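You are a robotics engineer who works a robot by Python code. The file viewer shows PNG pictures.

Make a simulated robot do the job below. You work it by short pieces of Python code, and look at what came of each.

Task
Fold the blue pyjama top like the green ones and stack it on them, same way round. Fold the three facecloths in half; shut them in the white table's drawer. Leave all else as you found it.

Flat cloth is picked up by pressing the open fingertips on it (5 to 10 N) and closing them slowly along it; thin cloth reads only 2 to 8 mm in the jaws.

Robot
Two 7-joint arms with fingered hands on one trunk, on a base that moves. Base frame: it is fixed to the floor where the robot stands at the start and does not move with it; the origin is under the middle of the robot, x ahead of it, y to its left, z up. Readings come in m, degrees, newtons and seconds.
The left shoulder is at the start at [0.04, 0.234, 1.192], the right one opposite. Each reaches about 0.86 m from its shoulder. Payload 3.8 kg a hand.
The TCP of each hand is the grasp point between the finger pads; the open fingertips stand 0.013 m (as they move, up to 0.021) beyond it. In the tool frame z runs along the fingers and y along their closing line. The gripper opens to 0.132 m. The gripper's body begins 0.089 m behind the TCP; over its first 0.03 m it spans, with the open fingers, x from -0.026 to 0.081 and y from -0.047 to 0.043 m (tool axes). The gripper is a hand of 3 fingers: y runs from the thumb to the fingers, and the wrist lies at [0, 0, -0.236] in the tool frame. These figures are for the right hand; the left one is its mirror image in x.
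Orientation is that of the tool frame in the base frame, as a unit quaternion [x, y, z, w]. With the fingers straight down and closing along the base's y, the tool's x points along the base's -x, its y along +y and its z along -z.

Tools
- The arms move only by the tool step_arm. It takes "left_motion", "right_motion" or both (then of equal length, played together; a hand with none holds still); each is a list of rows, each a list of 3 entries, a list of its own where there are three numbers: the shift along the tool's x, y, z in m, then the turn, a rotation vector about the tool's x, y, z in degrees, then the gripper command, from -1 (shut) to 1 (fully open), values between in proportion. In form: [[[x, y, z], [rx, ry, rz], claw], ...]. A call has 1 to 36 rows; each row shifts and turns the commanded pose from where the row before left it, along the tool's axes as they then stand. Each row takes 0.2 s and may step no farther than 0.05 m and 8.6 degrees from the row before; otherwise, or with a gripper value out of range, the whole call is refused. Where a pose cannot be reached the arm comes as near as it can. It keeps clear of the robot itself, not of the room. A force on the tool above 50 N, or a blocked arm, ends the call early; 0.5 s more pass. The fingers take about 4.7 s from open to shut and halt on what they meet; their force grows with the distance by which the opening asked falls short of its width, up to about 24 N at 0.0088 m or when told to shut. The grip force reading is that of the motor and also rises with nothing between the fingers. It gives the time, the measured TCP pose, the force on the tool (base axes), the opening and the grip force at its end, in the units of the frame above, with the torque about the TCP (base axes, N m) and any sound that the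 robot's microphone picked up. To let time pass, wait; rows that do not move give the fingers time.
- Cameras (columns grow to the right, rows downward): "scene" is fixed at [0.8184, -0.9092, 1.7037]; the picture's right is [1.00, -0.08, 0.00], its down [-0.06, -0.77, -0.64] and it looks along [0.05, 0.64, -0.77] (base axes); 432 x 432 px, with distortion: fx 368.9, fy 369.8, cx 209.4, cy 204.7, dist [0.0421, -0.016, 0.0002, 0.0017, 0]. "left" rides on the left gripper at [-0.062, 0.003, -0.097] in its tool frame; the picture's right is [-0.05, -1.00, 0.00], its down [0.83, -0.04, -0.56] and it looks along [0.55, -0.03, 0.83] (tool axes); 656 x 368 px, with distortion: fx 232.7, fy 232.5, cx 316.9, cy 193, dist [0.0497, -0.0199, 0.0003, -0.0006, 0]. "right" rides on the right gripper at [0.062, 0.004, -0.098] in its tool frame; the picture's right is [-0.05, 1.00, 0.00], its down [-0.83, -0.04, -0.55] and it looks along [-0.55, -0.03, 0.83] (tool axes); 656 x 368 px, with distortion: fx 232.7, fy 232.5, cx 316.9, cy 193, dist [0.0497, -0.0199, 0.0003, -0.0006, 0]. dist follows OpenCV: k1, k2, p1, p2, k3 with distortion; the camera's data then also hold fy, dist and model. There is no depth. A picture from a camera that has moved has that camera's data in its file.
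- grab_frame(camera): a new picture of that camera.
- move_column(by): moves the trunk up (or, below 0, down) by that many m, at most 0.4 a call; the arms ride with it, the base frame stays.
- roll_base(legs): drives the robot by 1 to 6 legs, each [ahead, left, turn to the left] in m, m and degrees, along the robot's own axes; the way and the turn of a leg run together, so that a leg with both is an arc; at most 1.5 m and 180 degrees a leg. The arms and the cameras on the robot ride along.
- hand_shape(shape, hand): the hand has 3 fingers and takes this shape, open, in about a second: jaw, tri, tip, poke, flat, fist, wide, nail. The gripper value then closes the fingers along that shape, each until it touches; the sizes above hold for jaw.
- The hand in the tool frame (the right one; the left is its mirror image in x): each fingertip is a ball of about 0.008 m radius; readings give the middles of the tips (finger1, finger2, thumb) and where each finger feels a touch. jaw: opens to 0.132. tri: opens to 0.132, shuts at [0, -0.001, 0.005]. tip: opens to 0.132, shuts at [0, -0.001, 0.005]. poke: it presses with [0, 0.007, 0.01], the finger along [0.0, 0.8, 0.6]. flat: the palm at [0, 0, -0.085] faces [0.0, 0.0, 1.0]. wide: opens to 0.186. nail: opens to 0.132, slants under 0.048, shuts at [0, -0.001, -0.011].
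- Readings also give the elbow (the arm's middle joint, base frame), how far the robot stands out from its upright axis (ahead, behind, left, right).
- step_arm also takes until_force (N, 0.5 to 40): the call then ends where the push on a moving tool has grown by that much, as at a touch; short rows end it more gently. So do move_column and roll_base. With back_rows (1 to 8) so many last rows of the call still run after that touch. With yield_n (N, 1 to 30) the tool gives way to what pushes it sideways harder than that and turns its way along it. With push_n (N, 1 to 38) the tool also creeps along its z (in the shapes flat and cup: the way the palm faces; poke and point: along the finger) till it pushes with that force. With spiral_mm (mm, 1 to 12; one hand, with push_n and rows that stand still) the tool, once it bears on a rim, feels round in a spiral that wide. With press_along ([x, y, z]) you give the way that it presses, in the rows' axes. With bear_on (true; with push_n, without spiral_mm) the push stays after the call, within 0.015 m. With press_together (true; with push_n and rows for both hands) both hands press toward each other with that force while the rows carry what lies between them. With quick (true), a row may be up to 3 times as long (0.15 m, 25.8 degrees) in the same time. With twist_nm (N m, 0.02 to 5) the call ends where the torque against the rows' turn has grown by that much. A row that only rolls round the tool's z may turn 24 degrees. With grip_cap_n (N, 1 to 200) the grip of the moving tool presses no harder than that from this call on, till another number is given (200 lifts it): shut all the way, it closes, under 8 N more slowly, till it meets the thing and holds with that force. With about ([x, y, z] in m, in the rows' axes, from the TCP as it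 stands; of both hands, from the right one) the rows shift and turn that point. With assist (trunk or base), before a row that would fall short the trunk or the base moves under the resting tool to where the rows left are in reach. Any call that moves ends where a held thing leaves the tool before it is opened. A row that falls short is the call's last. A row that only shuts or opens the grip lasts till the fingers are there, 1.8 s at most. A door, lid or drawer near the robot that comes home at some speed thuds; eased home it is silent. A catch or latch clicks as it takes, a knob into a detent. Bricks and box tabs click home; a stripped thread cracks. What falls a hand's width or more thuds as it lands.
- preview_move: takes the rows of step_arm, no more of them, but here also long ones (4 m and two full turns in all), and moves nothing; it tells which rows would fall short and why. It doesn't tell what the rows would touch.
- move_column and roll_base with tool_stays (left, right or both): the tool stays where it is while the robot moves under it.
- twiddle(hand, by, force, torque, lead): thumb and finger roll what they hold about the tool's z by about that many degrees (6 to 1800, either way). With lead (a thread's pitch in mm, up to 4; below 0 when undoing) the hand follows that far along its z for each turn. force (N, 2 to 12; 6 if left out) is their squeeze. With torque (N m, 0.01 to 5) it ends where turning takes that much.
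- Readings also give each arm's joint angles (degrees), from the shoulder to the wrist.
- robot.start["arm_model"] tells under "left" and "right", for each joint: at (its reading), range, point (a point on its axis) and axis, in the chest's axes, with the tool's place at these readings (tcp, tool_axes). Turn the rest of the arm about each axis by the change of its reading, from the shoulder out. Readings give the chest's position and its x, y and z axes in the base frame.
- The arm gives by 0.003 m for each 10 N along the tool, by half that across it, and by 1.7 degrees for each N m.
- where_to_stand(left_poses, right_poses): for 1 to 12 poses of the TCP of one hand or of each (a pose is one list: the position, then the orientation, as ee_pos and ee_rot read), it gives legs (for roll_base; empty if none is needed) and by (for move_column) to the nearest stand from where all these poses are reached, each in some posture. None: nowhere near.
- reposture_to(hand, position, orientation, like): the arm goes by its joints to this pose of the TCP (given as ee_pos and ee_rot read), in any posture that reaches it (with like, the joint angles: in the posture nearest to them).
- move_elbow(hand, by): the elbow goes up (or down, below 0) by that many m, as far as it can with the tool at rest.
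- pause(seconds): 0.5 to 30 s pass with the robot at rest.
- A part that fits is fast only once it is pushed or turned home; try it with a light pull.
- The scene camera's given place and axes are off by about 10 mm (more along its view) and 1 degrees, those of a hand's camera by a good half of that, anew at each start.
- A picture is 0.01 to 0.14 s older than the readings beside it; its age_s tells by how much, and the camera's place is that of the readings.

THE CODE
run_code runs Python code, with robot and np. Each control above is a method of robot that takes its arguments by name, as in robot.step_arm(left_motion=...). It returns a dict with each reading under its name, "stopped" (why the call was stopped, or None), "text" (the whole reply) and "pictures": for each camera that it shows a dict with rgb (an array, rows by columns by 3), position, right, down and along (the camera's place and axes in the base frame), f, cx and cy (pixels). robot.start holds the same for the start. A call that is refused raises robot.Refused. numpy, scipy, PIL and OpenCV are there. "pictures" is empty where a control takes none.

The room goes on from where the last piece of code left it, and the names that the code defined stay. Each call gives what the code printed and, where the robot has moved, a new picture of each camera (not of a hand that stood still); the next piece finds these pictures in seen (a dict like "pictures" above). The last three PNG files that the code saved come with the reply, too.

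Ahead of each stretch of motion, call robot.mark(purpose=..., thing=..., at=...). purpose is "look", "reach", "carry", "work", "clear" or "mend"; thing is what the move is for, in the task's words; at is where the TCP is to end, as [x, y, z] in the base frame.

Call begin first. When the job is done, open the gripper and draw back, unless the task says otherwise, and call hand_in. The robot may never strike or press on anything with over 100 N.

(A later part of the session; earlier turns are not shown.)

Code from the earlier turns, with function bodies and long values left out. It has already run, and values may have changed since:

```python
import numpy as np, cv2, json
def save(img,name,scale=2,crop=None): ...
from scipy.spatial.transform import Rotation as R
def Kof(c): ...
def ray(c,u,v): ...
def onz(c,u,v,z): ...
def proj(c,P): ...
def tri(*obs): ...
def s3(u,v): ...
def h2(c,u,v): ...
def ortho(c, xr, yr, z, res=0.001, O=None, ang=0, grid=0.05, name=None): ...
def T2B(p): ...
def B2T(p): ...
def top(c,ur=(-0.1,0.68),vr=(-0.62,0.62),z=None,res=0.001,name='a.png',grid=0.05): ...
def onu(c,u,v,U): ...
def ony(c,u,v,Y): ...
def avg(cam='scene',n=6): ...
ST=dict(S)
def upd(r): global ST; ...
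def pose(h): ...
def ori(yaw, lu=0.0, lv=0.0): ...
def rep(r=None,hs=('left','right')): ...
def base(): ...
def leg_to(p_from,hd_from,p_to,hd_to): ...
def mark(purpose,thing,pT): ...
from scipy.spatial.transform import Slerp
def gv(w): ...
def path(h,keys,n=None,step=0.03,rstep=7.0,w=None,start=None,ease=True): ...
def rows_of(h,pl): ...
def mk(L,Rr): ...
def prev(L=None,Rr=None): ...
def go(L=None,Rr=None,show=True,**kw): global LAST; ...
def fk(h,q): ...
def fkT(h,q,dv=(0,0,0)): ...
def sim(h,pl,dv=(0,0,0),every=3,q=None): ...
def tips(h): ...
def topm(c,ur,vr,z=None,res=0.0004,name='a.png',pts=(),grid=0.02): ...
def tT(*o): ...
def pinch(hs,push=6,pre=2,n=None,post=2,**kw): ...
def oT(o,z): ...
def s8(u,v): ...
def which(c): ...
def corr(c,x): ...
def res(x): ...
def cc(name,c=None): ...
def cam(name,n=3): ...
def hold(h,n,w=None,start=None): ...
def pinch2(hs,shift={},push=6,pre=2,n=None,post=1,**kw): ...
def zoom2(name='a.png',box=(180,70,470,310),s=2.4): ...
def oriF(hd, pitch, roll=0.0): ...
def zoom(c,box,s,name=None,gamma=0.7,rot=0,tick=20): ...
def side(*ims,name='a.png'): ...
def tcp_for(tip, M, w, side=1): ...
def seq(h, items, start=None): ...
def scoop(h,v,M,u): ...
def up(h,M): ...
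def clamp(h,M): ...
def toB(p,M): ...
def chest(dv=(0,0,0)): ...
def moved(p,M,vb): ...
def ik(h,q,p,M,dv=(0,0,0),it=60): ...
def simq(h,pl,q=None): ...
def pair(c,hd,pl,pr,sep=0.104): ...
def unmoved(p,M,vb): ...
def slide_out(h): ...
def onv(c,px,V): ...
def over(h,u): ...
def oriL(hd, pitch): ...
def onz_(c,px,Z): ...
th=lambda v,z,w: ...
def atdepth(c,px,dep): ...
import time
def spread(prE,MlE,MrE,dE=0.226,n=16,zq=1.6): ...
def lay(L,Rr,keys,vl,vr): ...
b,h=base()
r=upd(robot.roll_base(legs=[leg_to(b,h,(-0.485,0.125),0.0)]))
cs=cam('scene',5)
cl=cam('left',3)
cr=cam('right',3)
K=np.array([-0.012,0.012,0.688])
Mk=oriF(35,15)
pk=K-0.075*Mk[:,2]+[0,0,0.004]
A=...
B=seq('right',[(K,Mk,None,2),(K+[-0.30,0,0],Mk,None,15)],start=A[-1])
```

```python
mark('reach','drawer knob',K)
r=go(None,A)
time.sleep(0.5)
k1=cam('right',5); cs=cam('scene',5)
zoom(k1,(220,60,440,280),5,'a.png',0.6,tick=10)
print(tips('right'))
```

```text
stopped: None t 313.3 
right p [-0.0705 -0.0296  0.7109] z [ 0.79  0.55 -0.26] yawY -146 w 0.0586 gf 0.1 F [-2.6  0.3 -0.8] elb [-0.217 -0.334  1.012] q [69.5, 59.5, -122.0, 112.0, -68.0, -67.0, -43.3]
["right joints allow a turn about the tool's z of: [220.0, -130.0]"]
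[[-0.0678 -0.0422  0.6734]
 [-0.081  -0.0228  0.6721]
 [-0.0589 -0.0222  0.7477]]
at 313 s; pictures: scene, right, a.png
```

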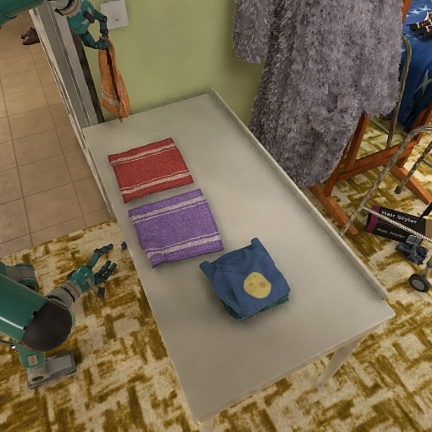

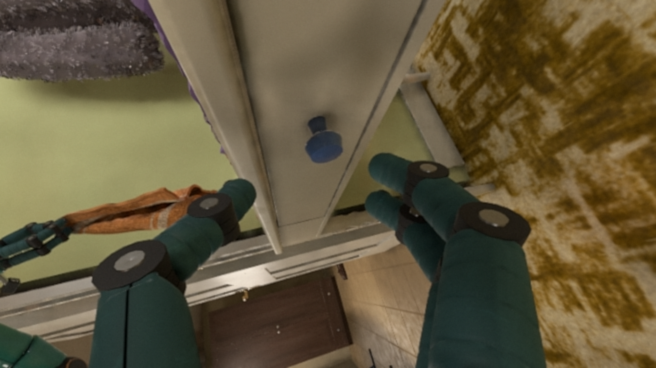

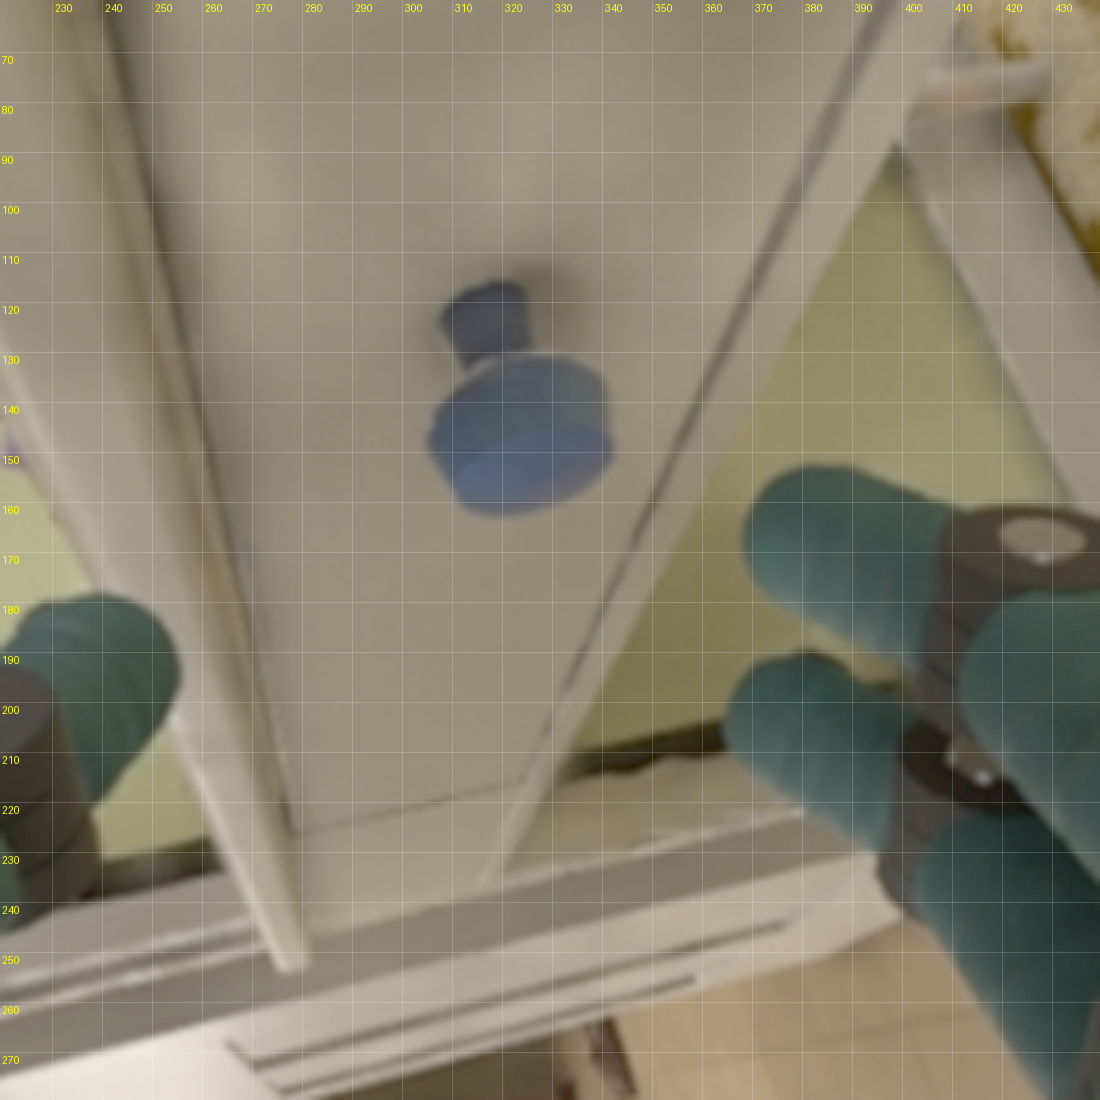

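```python
zoom(cs,(100,230,140,270),18,'a.png',0.7,tick=5)
P,e=tT((k1,323.5,146),(cs,123.3,245.5)); print(P,e)
dep=(T2B(P)-k1['position'])@k1['along']; print(dep,'head dia',37*dep/232.7,'neck dia',17*(dep+0.01)/232.7)
for px in [(316,121),(322,140),(325,153)]:
    o,d=ray(k1,*px); oo=B2T(o); dd=B2T(o+d)-oo
    print(px,(oo+dd*(P[1]-oo[1])/dd[1]).round(4))
# drawer's outline on the plane of its front
for px in [(279,226),(326,215),(255,110),(372,112),(398,88)]:
    o,d=ray(k1,*px); oo=B2T(o); dd=B2T(o+d)-oo
    print(px,[(oo+dd*(uf-oo[0])/dd[0]).round(3) for uf in (0.015,0.025)])
```

```text
[-0.018   0.017   0.6831] [0.0011, 0.0011]
0.18551547151574083 head dia 0.02949751803215475 neck dia 0.01428346805228876
(316, 121) [0.0054 0.017  0.6834]
(322, 140) [-0.0135  0.017   0.6834]
(325, 153) [-0.0257  0.017   0.6843]
(279, 226) [array([0.015, 0.369, 0.719]), array([0.025, 0.408, 0.718])]
(326, 215) [array([0.015, 0.365, 0.612]), array([0.025, 0.403, 0.602])]
(255, 110) [array([0.015, 0.008, 0.73 ]), array([0.025, 0.019, 0.73 ])]
(372, 112) [array([0.015, 0.027, 0.625]), array([0.025, 0.04 , 0.617])]
(398, 88) [array([0.015, 0.001, 0.611]), array([0.025, 0.012, 0.602])]
at 313 s; pictures: a.png
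```

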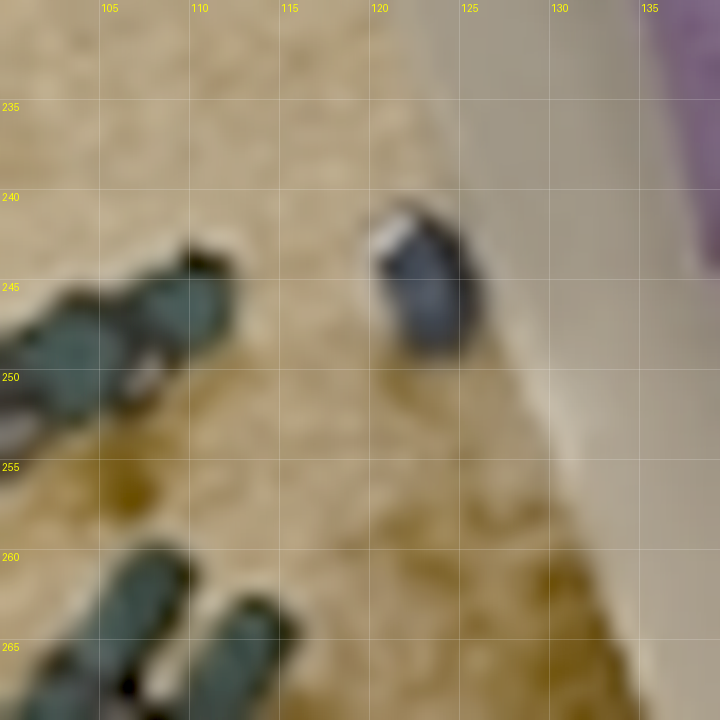

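```python
Mk=oriF(35,10)
K=np.array([-0.010,0.0125,0.6835])
A=seq('right',[(K-0.035*Mk[:,2]+[-0.004,0.004,-0.003],Mk,0.048,3),(K+[-0.010,-0.003,0],Mk,0.044,2),(K,Mk,0.042,2)])
B=seq('right',[(K+[-0.30,0,0],Mk,None,15)],start=A[-1])
t=prev(None,A+B)['text']; print(t[:300])
if 'every row' in t:
    r=go(None,A,until_force=4)
    k2=cam('right',4)
    zoom(k2,(220,80,440,280),5,'a.png',0.6,tick=10); print(tips('right'))
```

```text
preview: every row is in reach
right fingertips at the last pose, as now bent (base frame): [[0.316, -0.321, 0.645], [0.296, -0.306, 0.645], [0.312, -0.304, 0.721]]
every row is in reach
right fingertips at the last pose, as now bent (base frame): [[0.316, -0.321, 0.645], [0.296, -0.306, 0.645], [0.312, -0.304, 0.721]]
stopped: stopped in row 7 (right hand): the force on the tool changed by as much as was asked; the commanded pose now lies on the row's line, as far along as the tool got t 317.3 
right p [-0.015   0.0122  0.6837] z [ 0.81  0.57 -0.17] yawY -144 w 0.0415 gf 0.0 F [-2.9  0.6 -0.9] elb [-0.198 -0.288  0.972] q [68.4, 48.5, -117.0, 96.3, -67.9, -66.1, -37.6]
["right joints allow a turn about the tool's z of: [210.0, -140.0]", "stopped in row 7 (right hand): the force on the tool changed by as much as was asked; the commanded pose now lies on the row's line, as far along as the tool got"]
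[[-0.0082  0.0022  0.6537]
 [-0.0214  0.0211  0.6537]
 [-0.0081  0.0172  0.7109]]
at 318 s; pictures: scene, right, a.png
```

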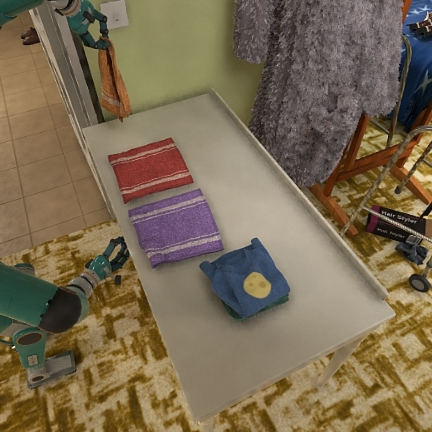

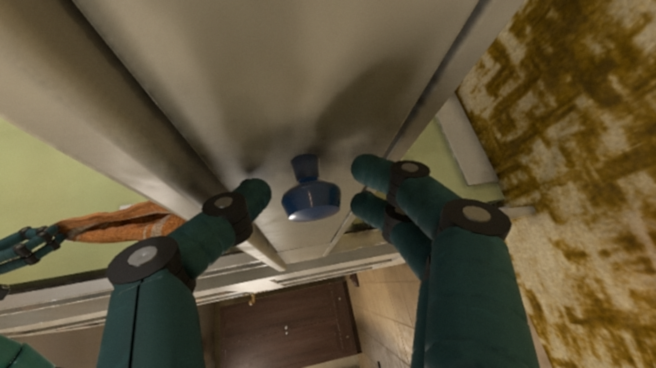

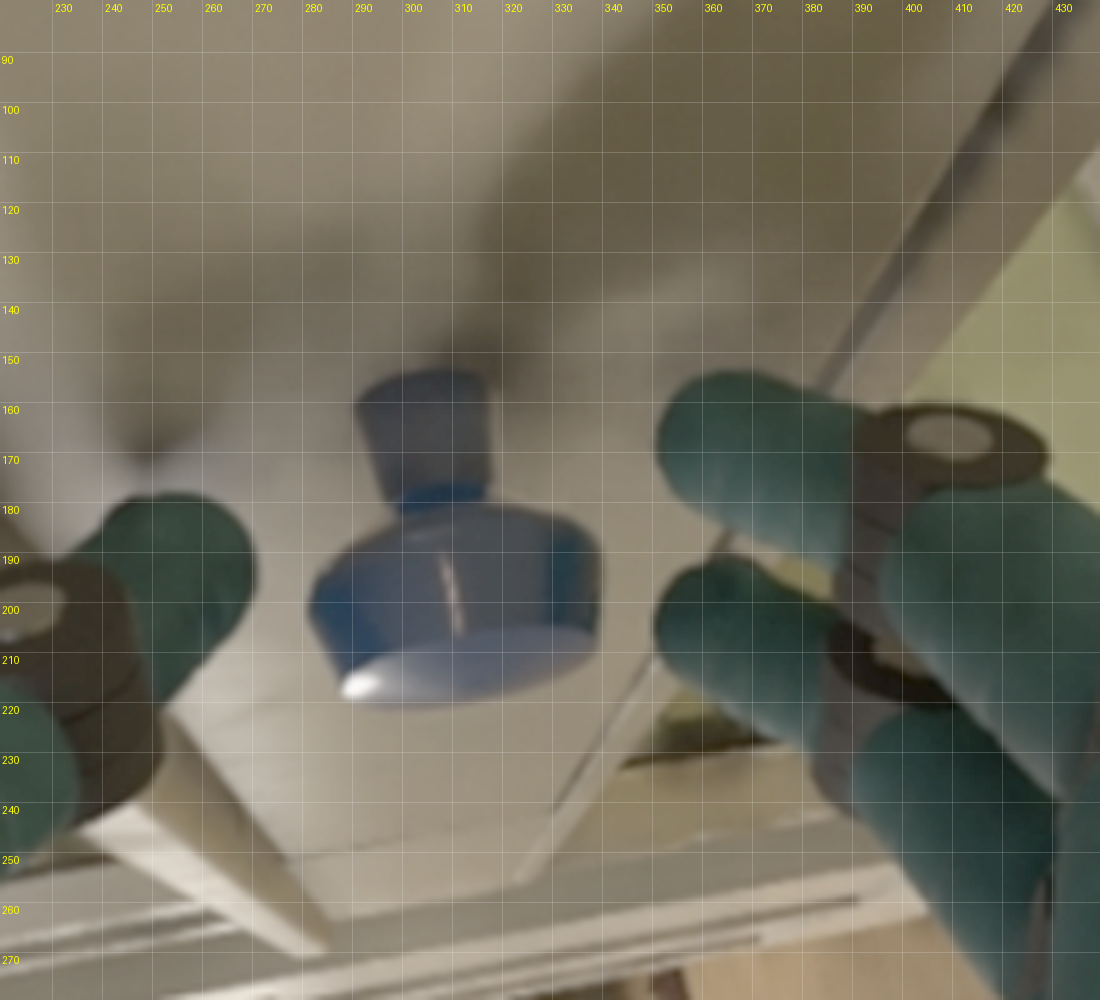

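```python
P,e=tT((k1,323.5,146),(k2,311,200)); print(P,e, tT((k1,316,121),(k2,304,158)))
p,M=pose('right')
q=np.array([p[0]-0.0012,np.clip(P[1]-0.002,0.006,0.018),np.clip(P[2],0.680,0.688)])
A=seq('right',[(q,Mk,0.03,2),(q,Mk,0.0,4)]); A=A+[(q,Mk,-1)]
r=go(None,A)
print(tips('right'))
k3=cam('right',3); zoom(k3,(220,80,440,280),4,'a.png',0.6,tick=10)
```

```text
[-0.0225  0.0111  0.686 ] [0.0004, 0.0004] (array([0.0013, 0.0111, 0.6856]), [0.0005, 0.0005])
stopped: None t 319.9 
right p [-0.0139  0.0087  0.6863] z [ 0.81  0.56 -0.17] yawY -144 w 0.02 gf 24.4 F [ 1.1  0.9 -0.2] elb [-0.198 -0.291  0.976] q [68.7, 49.3, -117.0, 96.9, -68.0, -65.9, -37.5]
["right joints allow a turn about the tool's z of: [210.0, -140.0]"]
[[-0.0057 -0.0006  0.6761]
 [-0.0206  0.0177  0.6654]
 [-0.0099  0.0108  0.7007]]
at 320 s; pictures: scene, right, a.png
```

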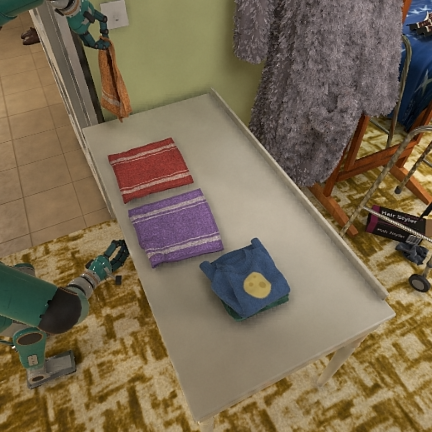

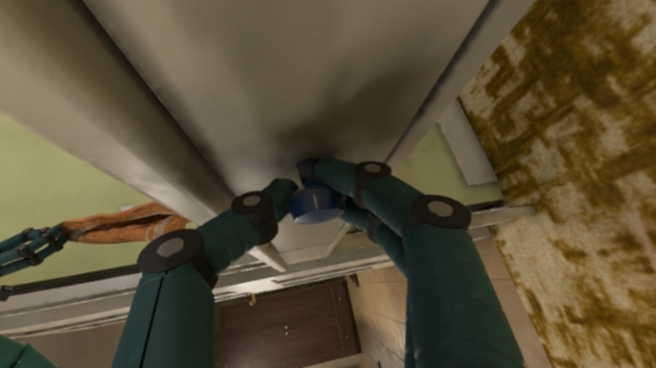

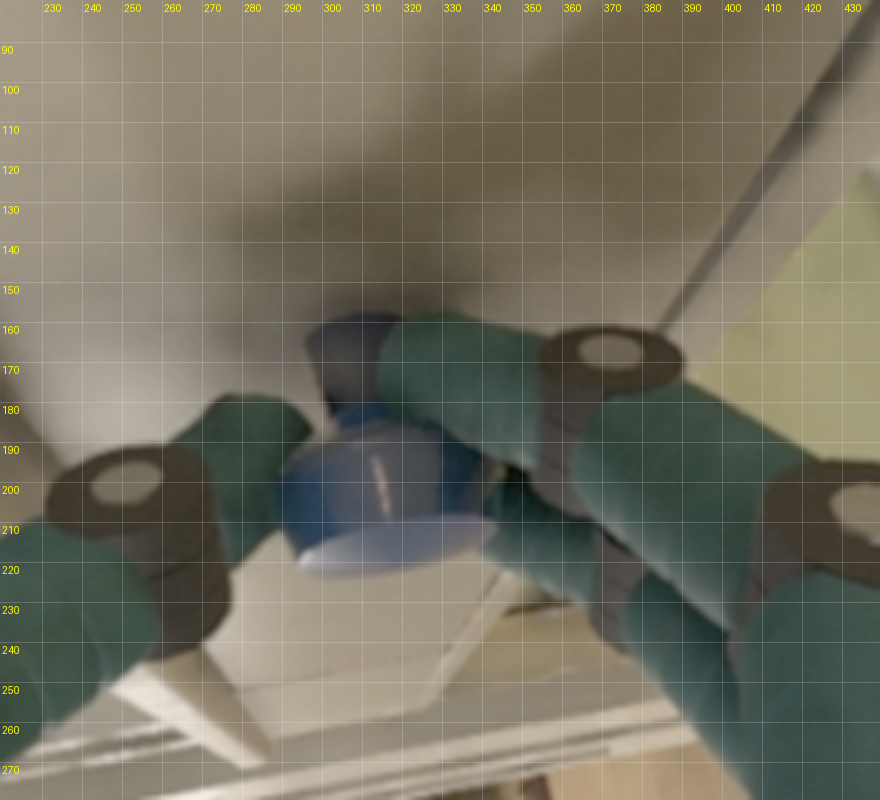

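```python
p,M=pose('right'); K0=p.copy()
B=seq('right',[(p+[-0.01,0,0],M,None,1),(p+[-0.29,0,0],M,None,14)])
mark('work','drawer',p+[-0.29,0,0])
r=go(None,B,until_force=24,yield_n=6)
print(pose('right')[0]-K0)
time.sleep(0.5)
cs=cam('scene',5); cl=cam('left',3); cr=cam('right',3)
zoom(cs,(0,130,240,370),4.2,'a.png',0.8,tick=20)
```

```text
stopped: None t 331.9 
right p [-0.3005  0.0118  0.6852] z [ 0.82  0.55 -0.18] yawY -146 w 0.0154 gf 24.1 F [ 7.3  5.5 -0.7] elb [-0.341 -0.319  0.887] q [37.3, 46.7, -122.1, 111.2, -88.4, -87.6, -63.5]
["right joints allow a turn about the tool's z of: [230.0, -110.0]"]
[-0.2866  0.0031 -0.0011]
at 332 s; pictures: scene, right, a.png
```

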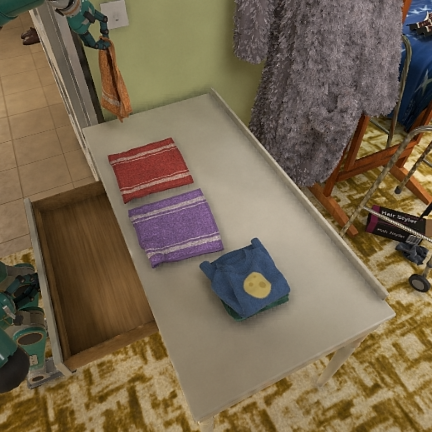

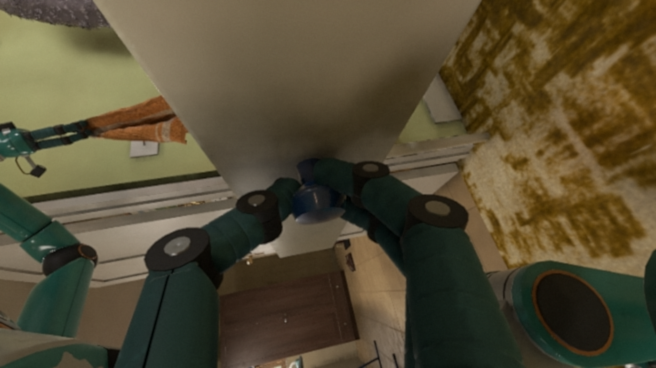

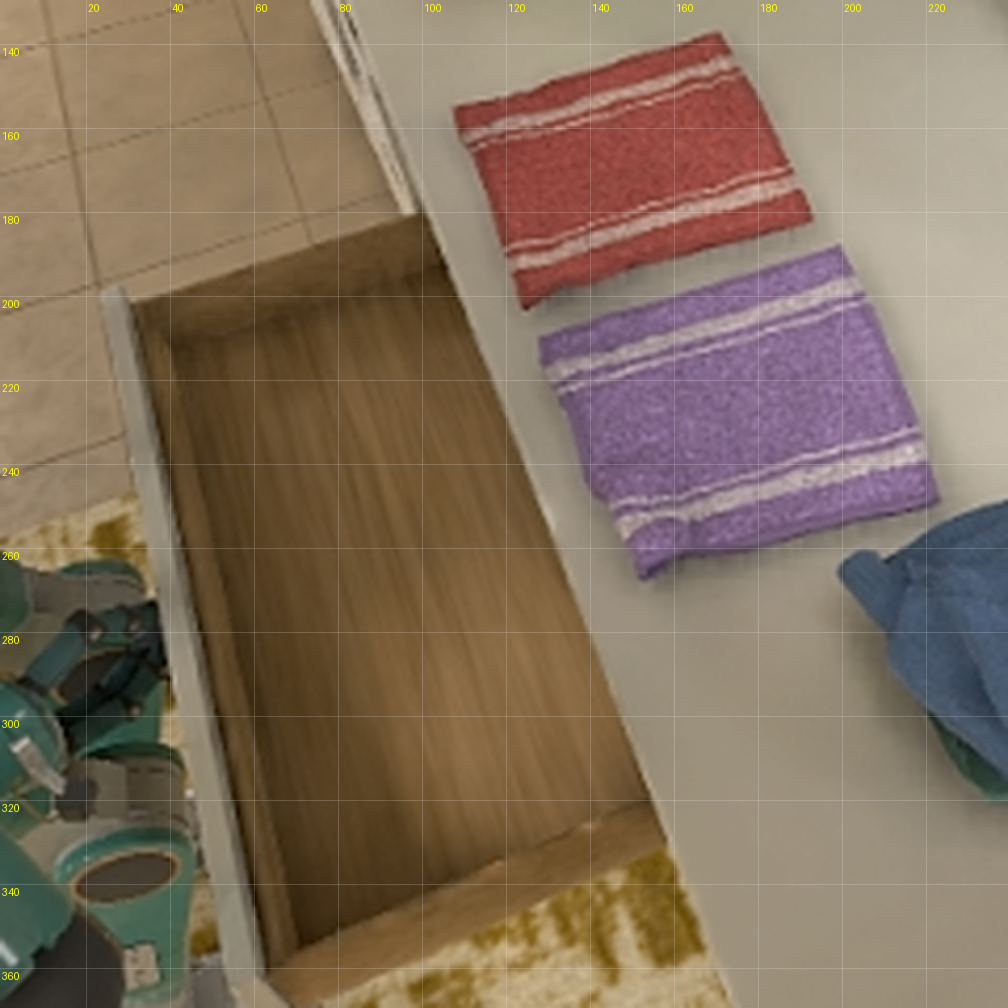

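```python
for nm,px,zs in [('front top left outer',(23.5,198),(0.73,)),('front top left inner',(28,197.5),(0.73,)),('box top left',(31,202),(0.71,0.72)),('floor left front',(42,212),(0.63,0.64,0.65)),('floor left back',(104,193),(0.63,0.64,0.65)),('top left back',(98,180),(0.71,0.72)),('floor right front',(70,355),(0.63,0.64)),('top right front',(63,361),(0.71,0.72)),('top right back',(152,320),(0.71,0.72)),('bottom right back',(158,331),(0.62,0.63))]:
    print(nm,[oT((cs,*px),z).round(3) for z in zs])
side(zoom(cs,(85,20,150,135),8,None,0.8,tick=10),zoom(cr,(60,80,220,170),5,None,0.7,tick=10))
zoom(cl,(120,0,380,220),4,'b.png',0.7)
```

```text
front top left outer [array([-0.276,  0.328,  0.73 ])]
front top left inner [array([-0.262,  0.324,  0.73 ])]
box top left [array([-0.26 ,  0.319,  0.71 ]), array([-0.257,  0.308,  0.72 ])]
floor left front [array([-0.247,  0.334,  0.63 ]), array([-0.245,  0.324,  0.64 ]), array([-0.243,  0.314,  0.65 ])]
floor left back [array([-0.012,  0.327,  0.63 ]), array([-0.013,  0.317,  0.64 ]), array([-0.013,  0.307,  0.65 ])]
top left back [array([-0.018,  0.322,  0.71 ]), array([-0.018,  0.312,  0.72 ])]
floor right front [array([-0.26 , -0.239,  0.63 ]), array([-0.258, -0.243,  0.64 ])]
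top right front [array([-0.263, -0.282,  0.71 ]), array([-0.261, -0.287,  0.72 ])]
top right back [array([-0.018, -0.28 ,  0.71 ]), array([-0.018, -0.284,  0.72 ])]
bottom right back [array([-0.01 , -0.279,  0.62 ]), array([-0.011, -0.283,  0.63 ])]
at 332 s; pictures: a.png, b.png
```

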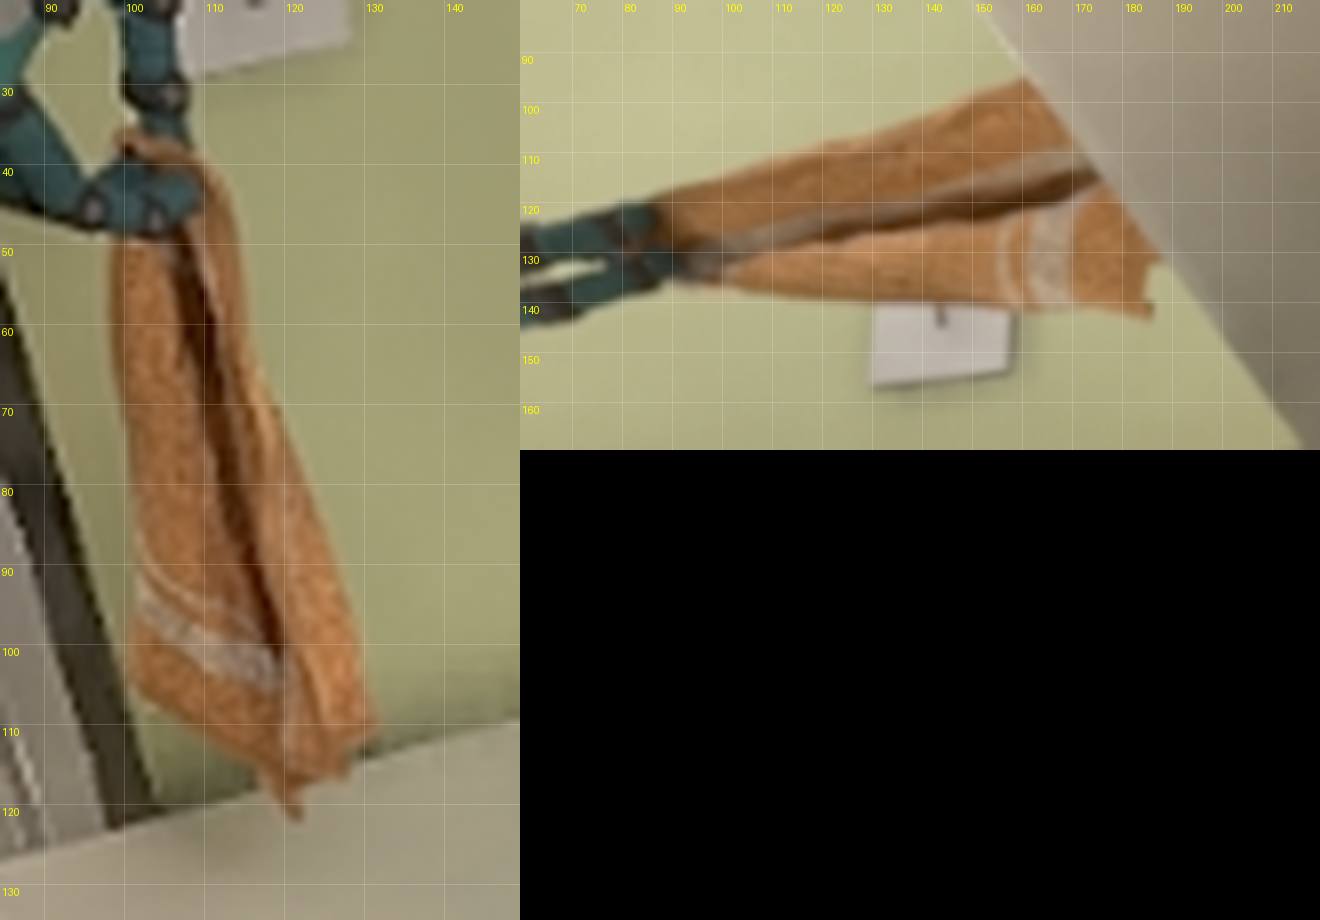

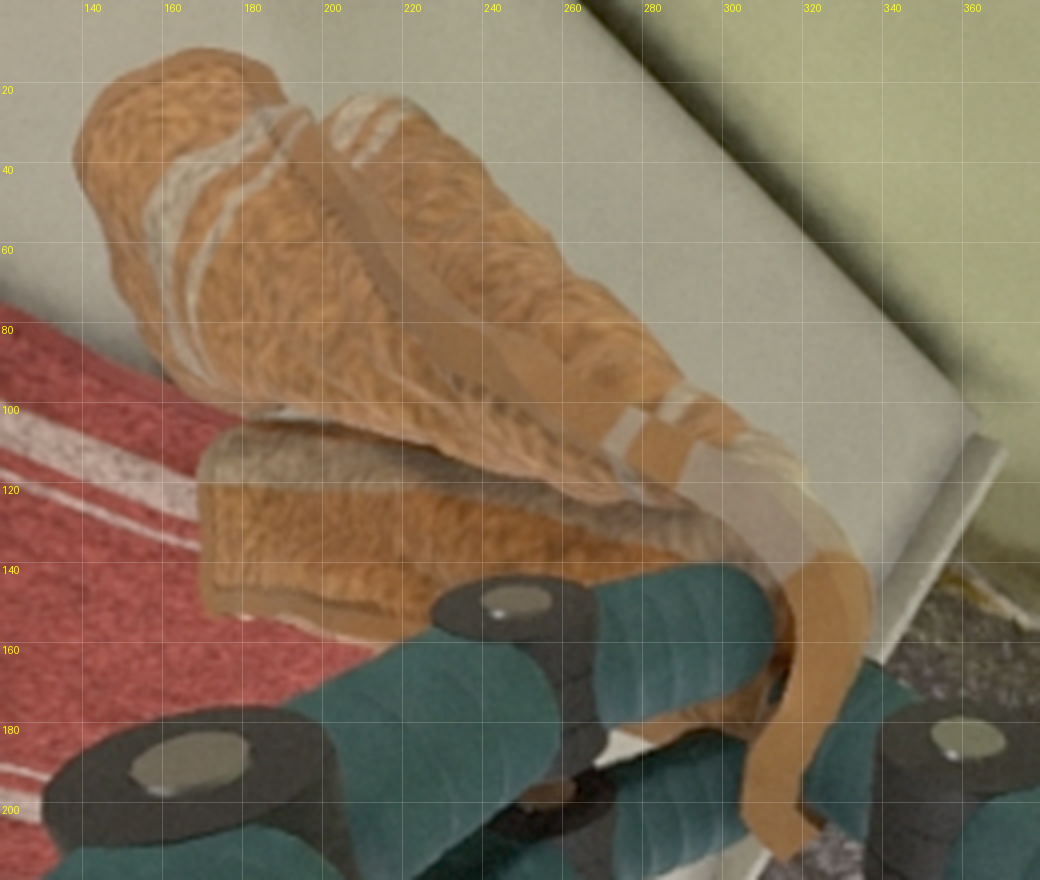

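```python
print(pose('left')[0])
for s_ in [(127,117),(124,118),(132,110),(120,116)]:
    print(s_,tT((cl,170,151),(cs,*s_)),tT((cl,170,112),(cs,*s_)))
for z in (0.93,0.94): print(oT((cl,170,151),z),oT((cl,169,121),z-0.005),oT((cl,180,105),z-0.005))
print(tT((cr,161,95),(cs,132,110)),tT((cr,161,95),(cs,127,117)),tT((cr,186,143),(cs,101,105)),tT((cr,186,143),(cl,170,12)))
print(tT((k1,197,186),(cs,127,117)))
side(zoom(k1,(60,170,240,250),6,None,0.7,tick=10),zoom(k2,(60,185,200,260),6,None,0.7,tick=10))
```

```text
[0.1379 0.4112 1.1702]
(127, 117) (array([0.1387, 0.3325, 0.9369]), [0.0026, 0.0026]) (array([0.1376, 0.37  , 0.9084]), [0.0103, 0.0103])
(124, 118) (array([0.1331, 0.333 , 0.9372]), [0.0027, 0.0027]) (array([0.132 , 0.3703, 0.9085]), [0.0048, 0.0048])
(132, 110) (array([0.1482, 0.3362, 0.9528]), [0.0158, 0.0158]) (array([0.1473, 0.3719, 0.9272]), [0.0235, 0.0235])
(120, 116) (array([0.1261, 0.3364, 0.9478]), [0.0069, 0.0069]) (array([0.1248, 0.3725, 0.9202]), [0.0001, 0.0001])
[0.1377 0.3306 0.93  ] [0.1262 0.3632 0.925 ] [0.1298 0.3854 0.925 ]
[0.1352 0.3337 0.94  ] [0.1241 0.3652 0.935 ] [0.1276 0.3867 0.935 ]
(array([0.1606, 0.3638, 0.9458]), [0.0103, 0.0103]) (array([0.1369, 0.3443, 0.9359]), [0.0081, 0.0081]) (array([0.0776, 0.4562, 0.9289]), [0.004, 0.004]) (array([0.0876, 0.4655, 0.9356]), [0.0057, 0.0057])
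(array([0.1571, 0.4015, 0.8852]), [0.0041, 0.0041])
at 332 s; pictures: a.png
```

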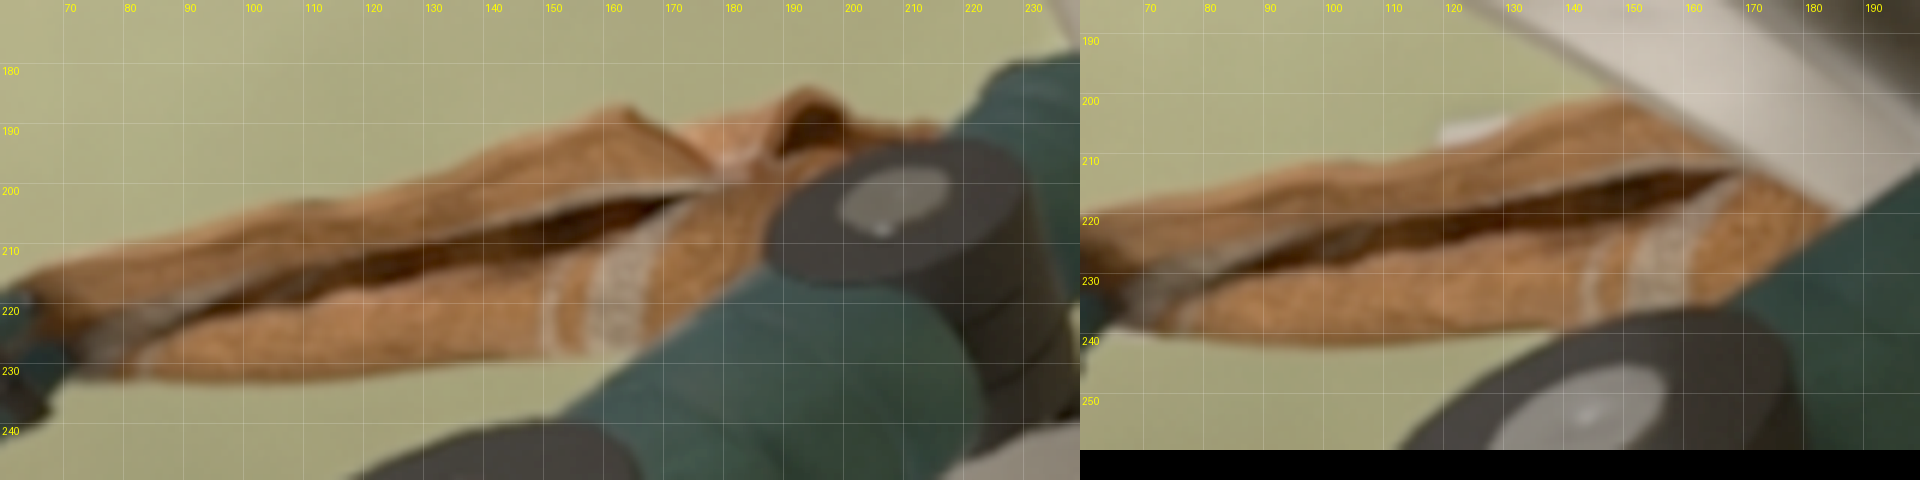

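```python
def oriR(hd,pitch): return R.from_euler('z',hd-90,degrees=True).as_matrix()@ori(180,0,90-pitch)
p,M=pose('right')
Mb=oriR(78,25); pb=np.array([-0.074,0.10,0.945])
S=Slerp([0,1],R.from_matrix([M,Mb]))
A=seq('right',[(p+[-0.001,-0.001,0],M,0.045,5)])
A+=path('right',[(p+[-0.028,-0.035,0.002],M),(p+[-0.022,-0.075,0.06],S(0.15).as_matrix()),((-0.26,-0.075,0.82),S(0.4).as_matrix()),((-0.14,0.0,0.90),S(0.8).as_matrix()),(pb,Mb)],start=A[-1],step=0.028,rstep=7.5)
Lp=path('left',[((-0.03,0.235,1.16),oriF(12,55))],n=len(A)-4); Lp=Lp+[Lp[-1]]*4
print(len(A)); print(prev(Lp,A)['text'][:500]); sim('right',A,every=3); sim('left',Lp,every=8)
```

```text
25
preview: right hand would fall short: row 14, 15, 16, 17, 18, 19, 20, 21, 22, 23, 24, 25 (row 14: joint 3, 4 at its end (1 is at the shoulder); short by 0.016 m and 3.0 degrees; another posture of the arm reaches the last pose; with assist the robot looks for a place from which the rows are in reach)
left fingertips at the last pose, as now bent (base frame): [[0.479, 0.001, 1.153], [0.492, -0.019, 1.152], [0.494, -0.003, 1.163]]
right fingertips at the last pose, as now bent (base frame): [[0.483, -0.157, 0.936], [0.47, -0.147, 0.957], [0.504, -0.149, 0.947]]
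right hand would fall short: row 14, 15, 16, 17, 18, 19, 20, 21, 22, 23, 24, 25 (row 14: joint 3, 4 at its end (1 is at the shoulder); short by 0.016 m and 3.0 degrees; another posture of the arm reaches the last pose; with assist the robot looks for a place from which the rows are in reach)
left fingertips at the last pose, as now bent (base frame): [[0.479, 0.001, 1.153], [0.492, -0.019, 1.152], [0.494, -0.003, 1.163]]
right fingertips at the last pose, as now bent (base frame): [[0.483, -0.15
0 [-0.3   0.01  0.69] err 0.000 elb [-0.34 -0.32  0.89] wr [-0.49 -0.12  0.73] [  37.   47. -122.  111.  -88.  -88.  -63.]
3 [-0.3   0.01  0.69] err 0.000 elb [-0.34 -0.32  0.89] wr [-0.49 -0.12  0.73] [  37.   47. -122.  111.  -89.  -88.  -63.]
6 [-0.33 -0.02  0.69] err 0.000 elb [-0.35 -0.33  0.89] wr [-0.52 -0.15  0.73] [  35.   49. -125.  110.  -93.  -90.  -61.]
9 [-0.32 -0.06  0.75] err 0.000 elb [-0.33 -0.39  0.98] wr [-0.5  -0.2   0.81] [  43.   66. -134.  127.  -96.  -84.  -51.]
12 [-0.27 -0.07  0.81] err 0.007 elb [-0.31 -0.42  1.1 ] wr [-0.42 -0.24  0.89] [  66.   86. -144.  141.  -96.  -64.  -26.]
15 [-0.21 -0.06  0.86] err 0.025 elb [-0.34 -0.42  1.18] wr [-0.31 -0.25  0.94] [  93.  100. -144.  141. -106.  -35.   19.]
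18 [-0.15 -0.01  0.89] err 0.011 elb [-0.29 -0.4   1.22] wr [-0.22 -0.21  1.  ] [ 117.   93. -144.  141. -100.  -19.   50.]
21 [-0.1   0.05  0.93] err 0.000 elb [-0.23 -0.36  1.24] wr [-0.16 -0.15  1.03] [ 125.   81. -138.  137.  -91.  -17.   68.]
24 [-0.07  0.1   0.94] err 0.000 elb [-0.19 -0.31  1.25] wr [-0.12 -0.11  1.04] [ 127.   71. -133.  130.  -95.  -19.   89.]
0 [0.13 0.41 1.17] err 0.000 elb [-0.16  0.53  1.24] wr [0.02 0.33 1.36] [ 117.   65.  -61.   87.   70. -107. -105.]
8 [0.07 0.34 1.17] err 0.000 elb [-0.16  0.53  1.25] wr [-0.06  0.28  1.36] [ 117.   65.  -57.  104.   76. -111.  -96.]
16 [-0.    0.26  1.16] err 0.000 elb [-0.15  0.51  1.26] wr [-0.13  0.23  1.36] [ 121.   61.  -56.  117.   84. -112.  -86.]
24 [-0.03  0.24  1.16] err 0.000 elb [-0.15  0.49  1.27] wr [-0.16  0.21  1.35] [ 124.   58.  -56.  120.   87. -112.  -81.]
at 332 s; pictures: scene
```

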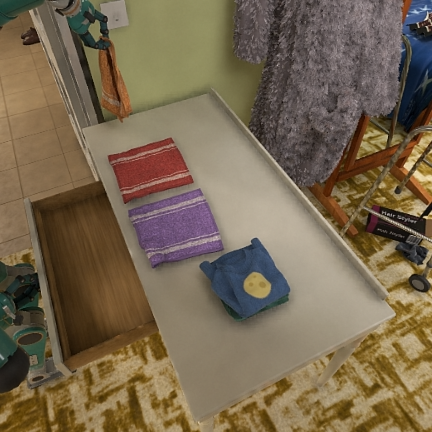

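```python
Mb=oriR(78,30); pb=np.array([-0.05,0.10,0.945])
def mkA(keys):
    A=seq('right',[(p+[-0.001,-0.001,0],M,0.045,5)])
    return A+path('right',[(p+[-0.026,-0.035,0.002],M)]+keys+[(pb,Mb)],start=A[-1],step=0.03,rstep=7.8)
for keys in ([((-0.322,-0.05,0.745),oriF(35,14)),((-0.27,-0.045,0.785),oriF(33,22)),((-0.14,-0.02,0.795),oriF(28,40)),((-0.06,0.04,0.85),ori(195,25,32))],
             [((-0.322,-0.06,0.745),oriF(38,14)),((-0.27,-0.06,0.785),oriF(36,22)),((-0.12,-0.03,0.80),oriF(28,42)),((-0.04,0.03,0.86),ori(195,20,32))]):
    A=mkA(keys)
    Lp=path('left',[((-0.006,0.235,1.16),oriF(12,55))],n=len(A)-4); Lp=Lp+[Lp[-1]]*4
    print(len(A)); print(prev(Lp,A)['text'][:300]); sim('right',A,every=3)
```

```text
27
preview: right hand would fall short: row 13, 14, 15, 16, 17, 18, 19, 20, 21, 22, 23, 24, 25, 26 (row 13: joint 4 at its end (1 is at the shoulder); short by 0.01 m and 2.0 degrees; another posture of the arm reaches the last pose; with assist the robot looks for a place from which the rows are in reach)
left fingertips at the last pose, as now bent (base frame): [[0.501, 0.009, 1.153], [0.514, -0.011, 1.152], [0.517, 0.005, 1.163]]
right fingertips at the last pose, as now bent (base frame): [[0.505, -0.15, 0.936], [0.492, -0.138, 0.956], [0.526, -0.141, 0.947]]
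right hand would fall short: row 13, 14, 15, 16, 17, 18, 19, 20, 21, 22, 23, 24, 25, 26 (row 13: joint 4 at its end (1 is at the shoulder); short by 0.01 m and 2.0 degrees; another posture of the arm reaches the last pose; with assist the robot looks for a place from which the rows are in reach)
lef
0 [-0.3   0.01  0.69] err 0.000 elb [-0.34 -0.32  0.89] wr [-0.49 -0.12  0.73] [  37.   47. -122.  111.  -88.  -88.  -63.]
3 [-0.3   0.01  0.69] err 0.000 elb [-0.34 -0.32  0.89] wr [-0.49 -0.12  0.73] [  37.   47. -122.  111.  -89.  -88.  -63.]
6 [-0.33 -0.02  0.69] err 0.000 elb [-0.35 -0.33  0.9 ] wr [-0.52 -0.15  0.73] [  35.   50. -125.  110.  -93.  -90.  -61.]
9 [-0.32 -0.05  0.76] err 0.000 elb [-0.34 -0.38  0.96] wr [-0.5  -0.18  0.82] [  41.   64. -131.  130.  -94.  -86.  -67.]
12 [-0.23 -0.04  0.79] err 0.019 elb [-0.23 -0.35  1.01] wr [-0.42 -0.16  0.87] [  68.   60. -144.  141.  -71.  -91.  -64.]
15 [-0.15 -0.02  0.79] err 0.036 elb [-0.15 -0.3   1.1 ] wr [-0.3  -0.13  0.9 ] [  95.   57. -144.  141.  -40.  -78.  -52.]
18 [-0.07  0.02  0.83] err 0.000 elb [-0.15 -0.26  1.24] wr [-0.19 -0.09  1.  ] [ 126.   59. -142.  140.   -9.  -43.  -36.]
21 [-0.06  0.06  0.88] err 0.000 elb [-0.17 -0.29  1.26] wr [-0.13 -0.09  1.05] [ 129.   66. -134.  132.   -1.  -16.  -25.]
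24 [-0.05  0.09  0.92] err 0.000 elb [-0.19 -0.32  1.23] wr [-0.1  -0.1   1.06] [ 120.   73. -119.  128.    4.    0.  -15.]
26 [-0.05  0.1   0.94] err 0.000 elb [-0.2  -0.33  1.22] wr [-0.09 -0.1   1.06] [ 115.   75. -112.  126.    7.    5.  -13.]
28
preview: right hand would fall short: row 13, 14, 15, 16, 17, 18, 19, 20, 21, 22, 23, 24, 25 (row 13: joint 3, 4 at its end (1 is at the shoulder); short by 0.006 m and 1.0 degrees; another posture of the arm reaches the last pose; with assist the robot looks for a place from which the rows are in reach)
left fingertips at the last pose, as now bent (base frame): [[0.501, 0.009, 1.153], [0.514, -0.011, 1.152], [0.517, 0.005, 1.163]]
right fingertips at the last pose, as now bent (base frame): [[0.505, -0.15, 0.936], [0.492, -0.138, 0.956], [0.526, -0.14, 0.946]]
right hand would fall short: row 13, 14, 15, 16, 17, 18, 19, 20, 21, 22, 23, 24, 25 (row 13: joint 3, 4 at its end (1 is at the shoulder); short by 0.006 m and 1.0 degrees; another posture of the arm reaches the last pose; with assist the robot looks for a place from which the rows are in reach)
lef
0 [-0.3   0.01  0.69] err 0.000 elb [-0.34 -0.32  0.89] wr [-0.49 -0.12  0.73] [  37.   47. -122.  111.  -88.  -88.  -63.]
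3 [-0.3   0.01  0.69] err 0.000 elb [-0.34 -0.32  0.89] wr [-0.49 -0.12  0.73] [  37.   47. -122.  111.  -89.  -88.  -63.]
6 [-0.33 -0.02  0.69] err 0.000 elb [-0.35 -0.33  0.9 ] wr [-0.52 -0.15  0.73] [  35.   50. -125.  110.  -93.  -90.  -61.]
9 [-0.32 -0.06  0.75] err 0.000 elb [-0.33 -0.39  0.97] wr [-0.5  -0.2   0.81] [  43.   66. -133.  127.  -97.  -85.  -63.]
12 [-0.24 -0.06  0.79] err 0.013 elb [-0.26 -0.38  1.04] wr [-0.42 -0.19  0.87] [  67.   69. -144.  141.  -78.  -83.  -63.]
15 [-0.15 -0.04  0.8 ] err 0.033 elb [-0.19 -0.34  1.11] wr [-0.31 -0.16  0.9 ] [  91.   66. -144.  141.  -49.  -72.  -53.]
18 [-0.08 -0.01  0.82] err 0.002 elb [-0.16 -0.28  1.23] wr [-0.2  -0.11  0.99] [ 123.   62. -144.  141.  -11.  -46.  -44.]
21 [-0.04  0.04  0.87] err 0.000 elb [-0.17 -0.27  1.28] wr [-0.11 -0.09  1.05] [ 135.   63. -140.  129.    5.  -12.  -34.]
24 [-0.04  0.07  0.91] err 0.000 elb [-0.19 -0.31  1.25] wr [-0.09 -0.1   1.06] [ 127.   71. -127.  126.   11.    1.  -26.]
27 [-0.05  0.1   0.94] err 0.000 elb [-0.2  -0.33  1.22] wr [-0.09 -0.1   1.06] [ 116.   75. -113.  126.   17.    5.  -22.]
at 332 s; pictures: scene
```

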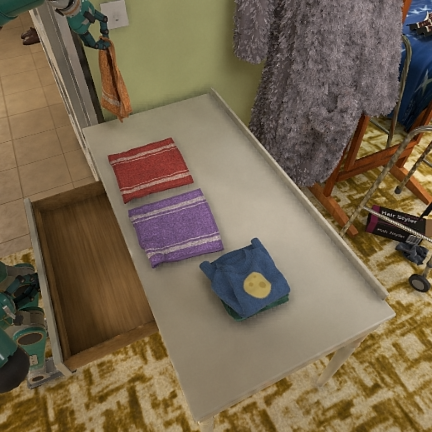

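```python
S=Slerp([0,1],R.from_matrix([M,Mb]))
def rr(hd,pitch,f): # partly rolled between thumb-on-top and thumb-right
    return oriF(hd,pitch)@R.from_euler('z',90*f,degrees=True).as_matrix()
print(np.abs(rr(78,30,1)-Mb).max())
for keys in ([((-0.32,-0.10,0.75),rr(55,12,0.1)),((-0.26,-0.13,0.80),rr(72,16,0.3)),((-0.15,-0.085,0.855),rr(76,24,0.62)),((-0.07,0.0,0.905),rr(77,28,0.9))],
             [((-0.32,-0.085,0.75),rr(52,10,0.1)),((-0.26,-0.10,0.795),rr(68,12,0.3)),((-0.15,-0.06,0.84),rr(72,20,0.62)),((-0.065,0.02,0.90),rr(76,27,0.9))]):
    A=mkA(keys)
    Lp=path('left',[((-0.006,0.235,1.16),oriF(12,55))],n=len(A)-4); Lp=Lp+[Lp[-1]]*4
    print(len(A)); print(prev(Lp,A)['text'][:300]); sim('right',A,every=3)
```

```text
1.9229626863835638e-16
27
preview: every row is in reach
left fingertips at the last pose, as now bent (base frame): [[0.501, 0.009, 1.153], [0.514, -0.011, 1.152], [0.517, 0.005, 1.163]]
right fingertips at the last pose, as now bent (base frame): [[0.505, -0.15, 0.936], [0.492, -0.138, 0.956], [0.526, -0.141, 0.947]]
every row is in reach
left fingertips at the last pose, as now bent (base frame): [[0.501, 0.009, 1.153], [0.514, -0.011, 1.152], [0.517, 0.005, 1.163]]
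right fingertips at the last pose, as now bent (base frame): [[0.505, -0.15, 0.936], [0.492, -0.138, 0.956], [0.526, -0.141, 0.947]]
0 [-0.3   0.01  0.69] err 0.000 elb [-0.34 -0.32  0.89] wr [-0.49 -0.12  0.73] [  37.   47. -122.  111.  -88.  -88.  -63.]
3 [-0.3   0.01  0.69] err 0.000 elb [-0.34 -0.32  0.89] wr [-0.49 -0.12  0.73] [  37.   47. -122.  111.  -89.  -88.  -63.]
6 [-0.33 -0.02  0.69] err 0.000 elb [-0.35 -0.33  0.9 ] wr [-0.52 -0.15  0.73] [  35.   50. -125.  110.  -93.  -90.  -61.]
9 [-0.32 -0.09  0.74] err 0.000 elb [-0.31 -0.39  1.01] wr [-0.47 -0.27  0.79] [  51.   69. -140.  117. -108.  -80.  -41.]
12 [-0.27 -0.13  0.79] err 0.000 elb [-0.32 -0.42  1.14] wr [-0.36 -0.34  0.85] [  75.   92. -144.  120. -134.  -59.    5.]
15 [-0.2  -0.11  0.83] err 0.000 elb [-0.33 -0.42  1.19] wr [-0.26 -0.33  0.91] [  97.  100. -144.  124. -146.  -43.   49.]
18 [-0.13 -0.07  0.87] err 0.000 elb [-0.3  -0.4   1.21] wr [-0.18 -0.28  0.97] [ 114.   95. -144.  125. -148.  -32.   84.]
21 [-0.07 -0.01  0.9 ] err 0.000 elb [-0.24 -0.37  1.24] wr [-0.12 -0.21  1.01] [ 124.   84. -142.  125. -137.  -25.  106.]
24 [-0.05  0.07  0.93] err 0.000 elb [-0.2  -0.33  1.25] wr [-0.1  -0.14  1.05] [ 127.   75. -132.  126. -124.  -15.  114.]
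26 [-0.05  0.1   0.94] err 0.000 elb [-0.19 -0.31  1.25] wr [-0.09 -0.1   1.06] [ 125.   71. -125.  126. -117.  -10.  115.]
26
preview: every row is in reach
left fingertips at the last pose, as now bent (base frame): [[0.501, 0.009, 1.153], [0.515, -0.011, 1.152], [0.517, 0.005, 1.163]]
right fingertips at the last pose, as now bent (base frame): [[0.505, -0.15, 0.936], [0.492, -0.138, 0.956], [0.526, -0.14, 0.946]]
every row is in reach
left fingertips at the last pose, as now bent (base frame): [[0.501, 0.009, 1.153], [0.515, -0.011, 1.152], [0.517, 0.005, 1.163]]
right fingertips at the last pose, as now bent (base frame): [[0.505, -0.15, 0.936], [0.492, -0.138, 0.956], [0.526, -0.14, 0.946]]
0 [-0.3   0.01  0.69] err 0.000 elb [-0.34 -0.32  0.89] wr [-0.49 -0.12  0.73] [  37.   47. -122.  111.  -88.  -88.  -63.]
3 [-0.3   0.01  0.69] err 0.000 elb [-0.34 -0.32  0.89] wr [-0.49 -0.12  0.73] [  37.   47. -122.  111.  -89.  -88.  -63.]
6 [-0.33 -0.02  0.69] err 0.000 elb [-0.35 -0.33  0.9 ] wr [-0.52 -0.15  0.73] [  35.   50. -125.  110.  -93.  -90.  -61.]
9 [-0.32 -0.08  0.74] err 0.000 elb [-0.31 -0.39  1.  ] wr [-0.47 -0.26  0.79] [  51.   69. -140.  118. -109.  -81.  -41.]
12 [-0.26 -0.1   0.79] err 0.000 elb [-0.3  -0.41  1.12] wr [-0.35 -0.31  0.84] [  74.   86. -144.  121. -127.  -62.    1.]
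15 [-0.19 -0.08  0.82] err 0.000 elb [-0.29 -0.41  1.17] wr [-0.26 -0.29  0.9 ] [  94.   91. -144.  125. -128.  -45.   37.]
18 [-0.12 -0.04  0.86] err 0.000 elb [-0.26 -0.39  1.2 ] wr [-0.18 -0.25  0.95] [ 111.   87. -144.  126. -124.  -33.   67.]
21 [-0.06  0.02  0.9 ] err 0.000 elb [-0.21 -0.34  1.24] wr [-0.12 -0.18  1.01] [ 126.   77. -144.  125. -117.  -26.   93.]
24 [-0.05  0.09  0.94] err 0.000 elb [-0.19 -0.3   1.27] wr [-0.09 -0.11  1.06] [ 132.   68. -137.  126. -106.  -18.  103.]
25 [-0.05  0.1   0.94] err 0.000 elb [-0.18 -0.29  1.28] wr [-0.09 -0.1   1.06] [ 133.   67. -135.  126. -104.  -16.  104.]
at 332 s; pictures: scene
```

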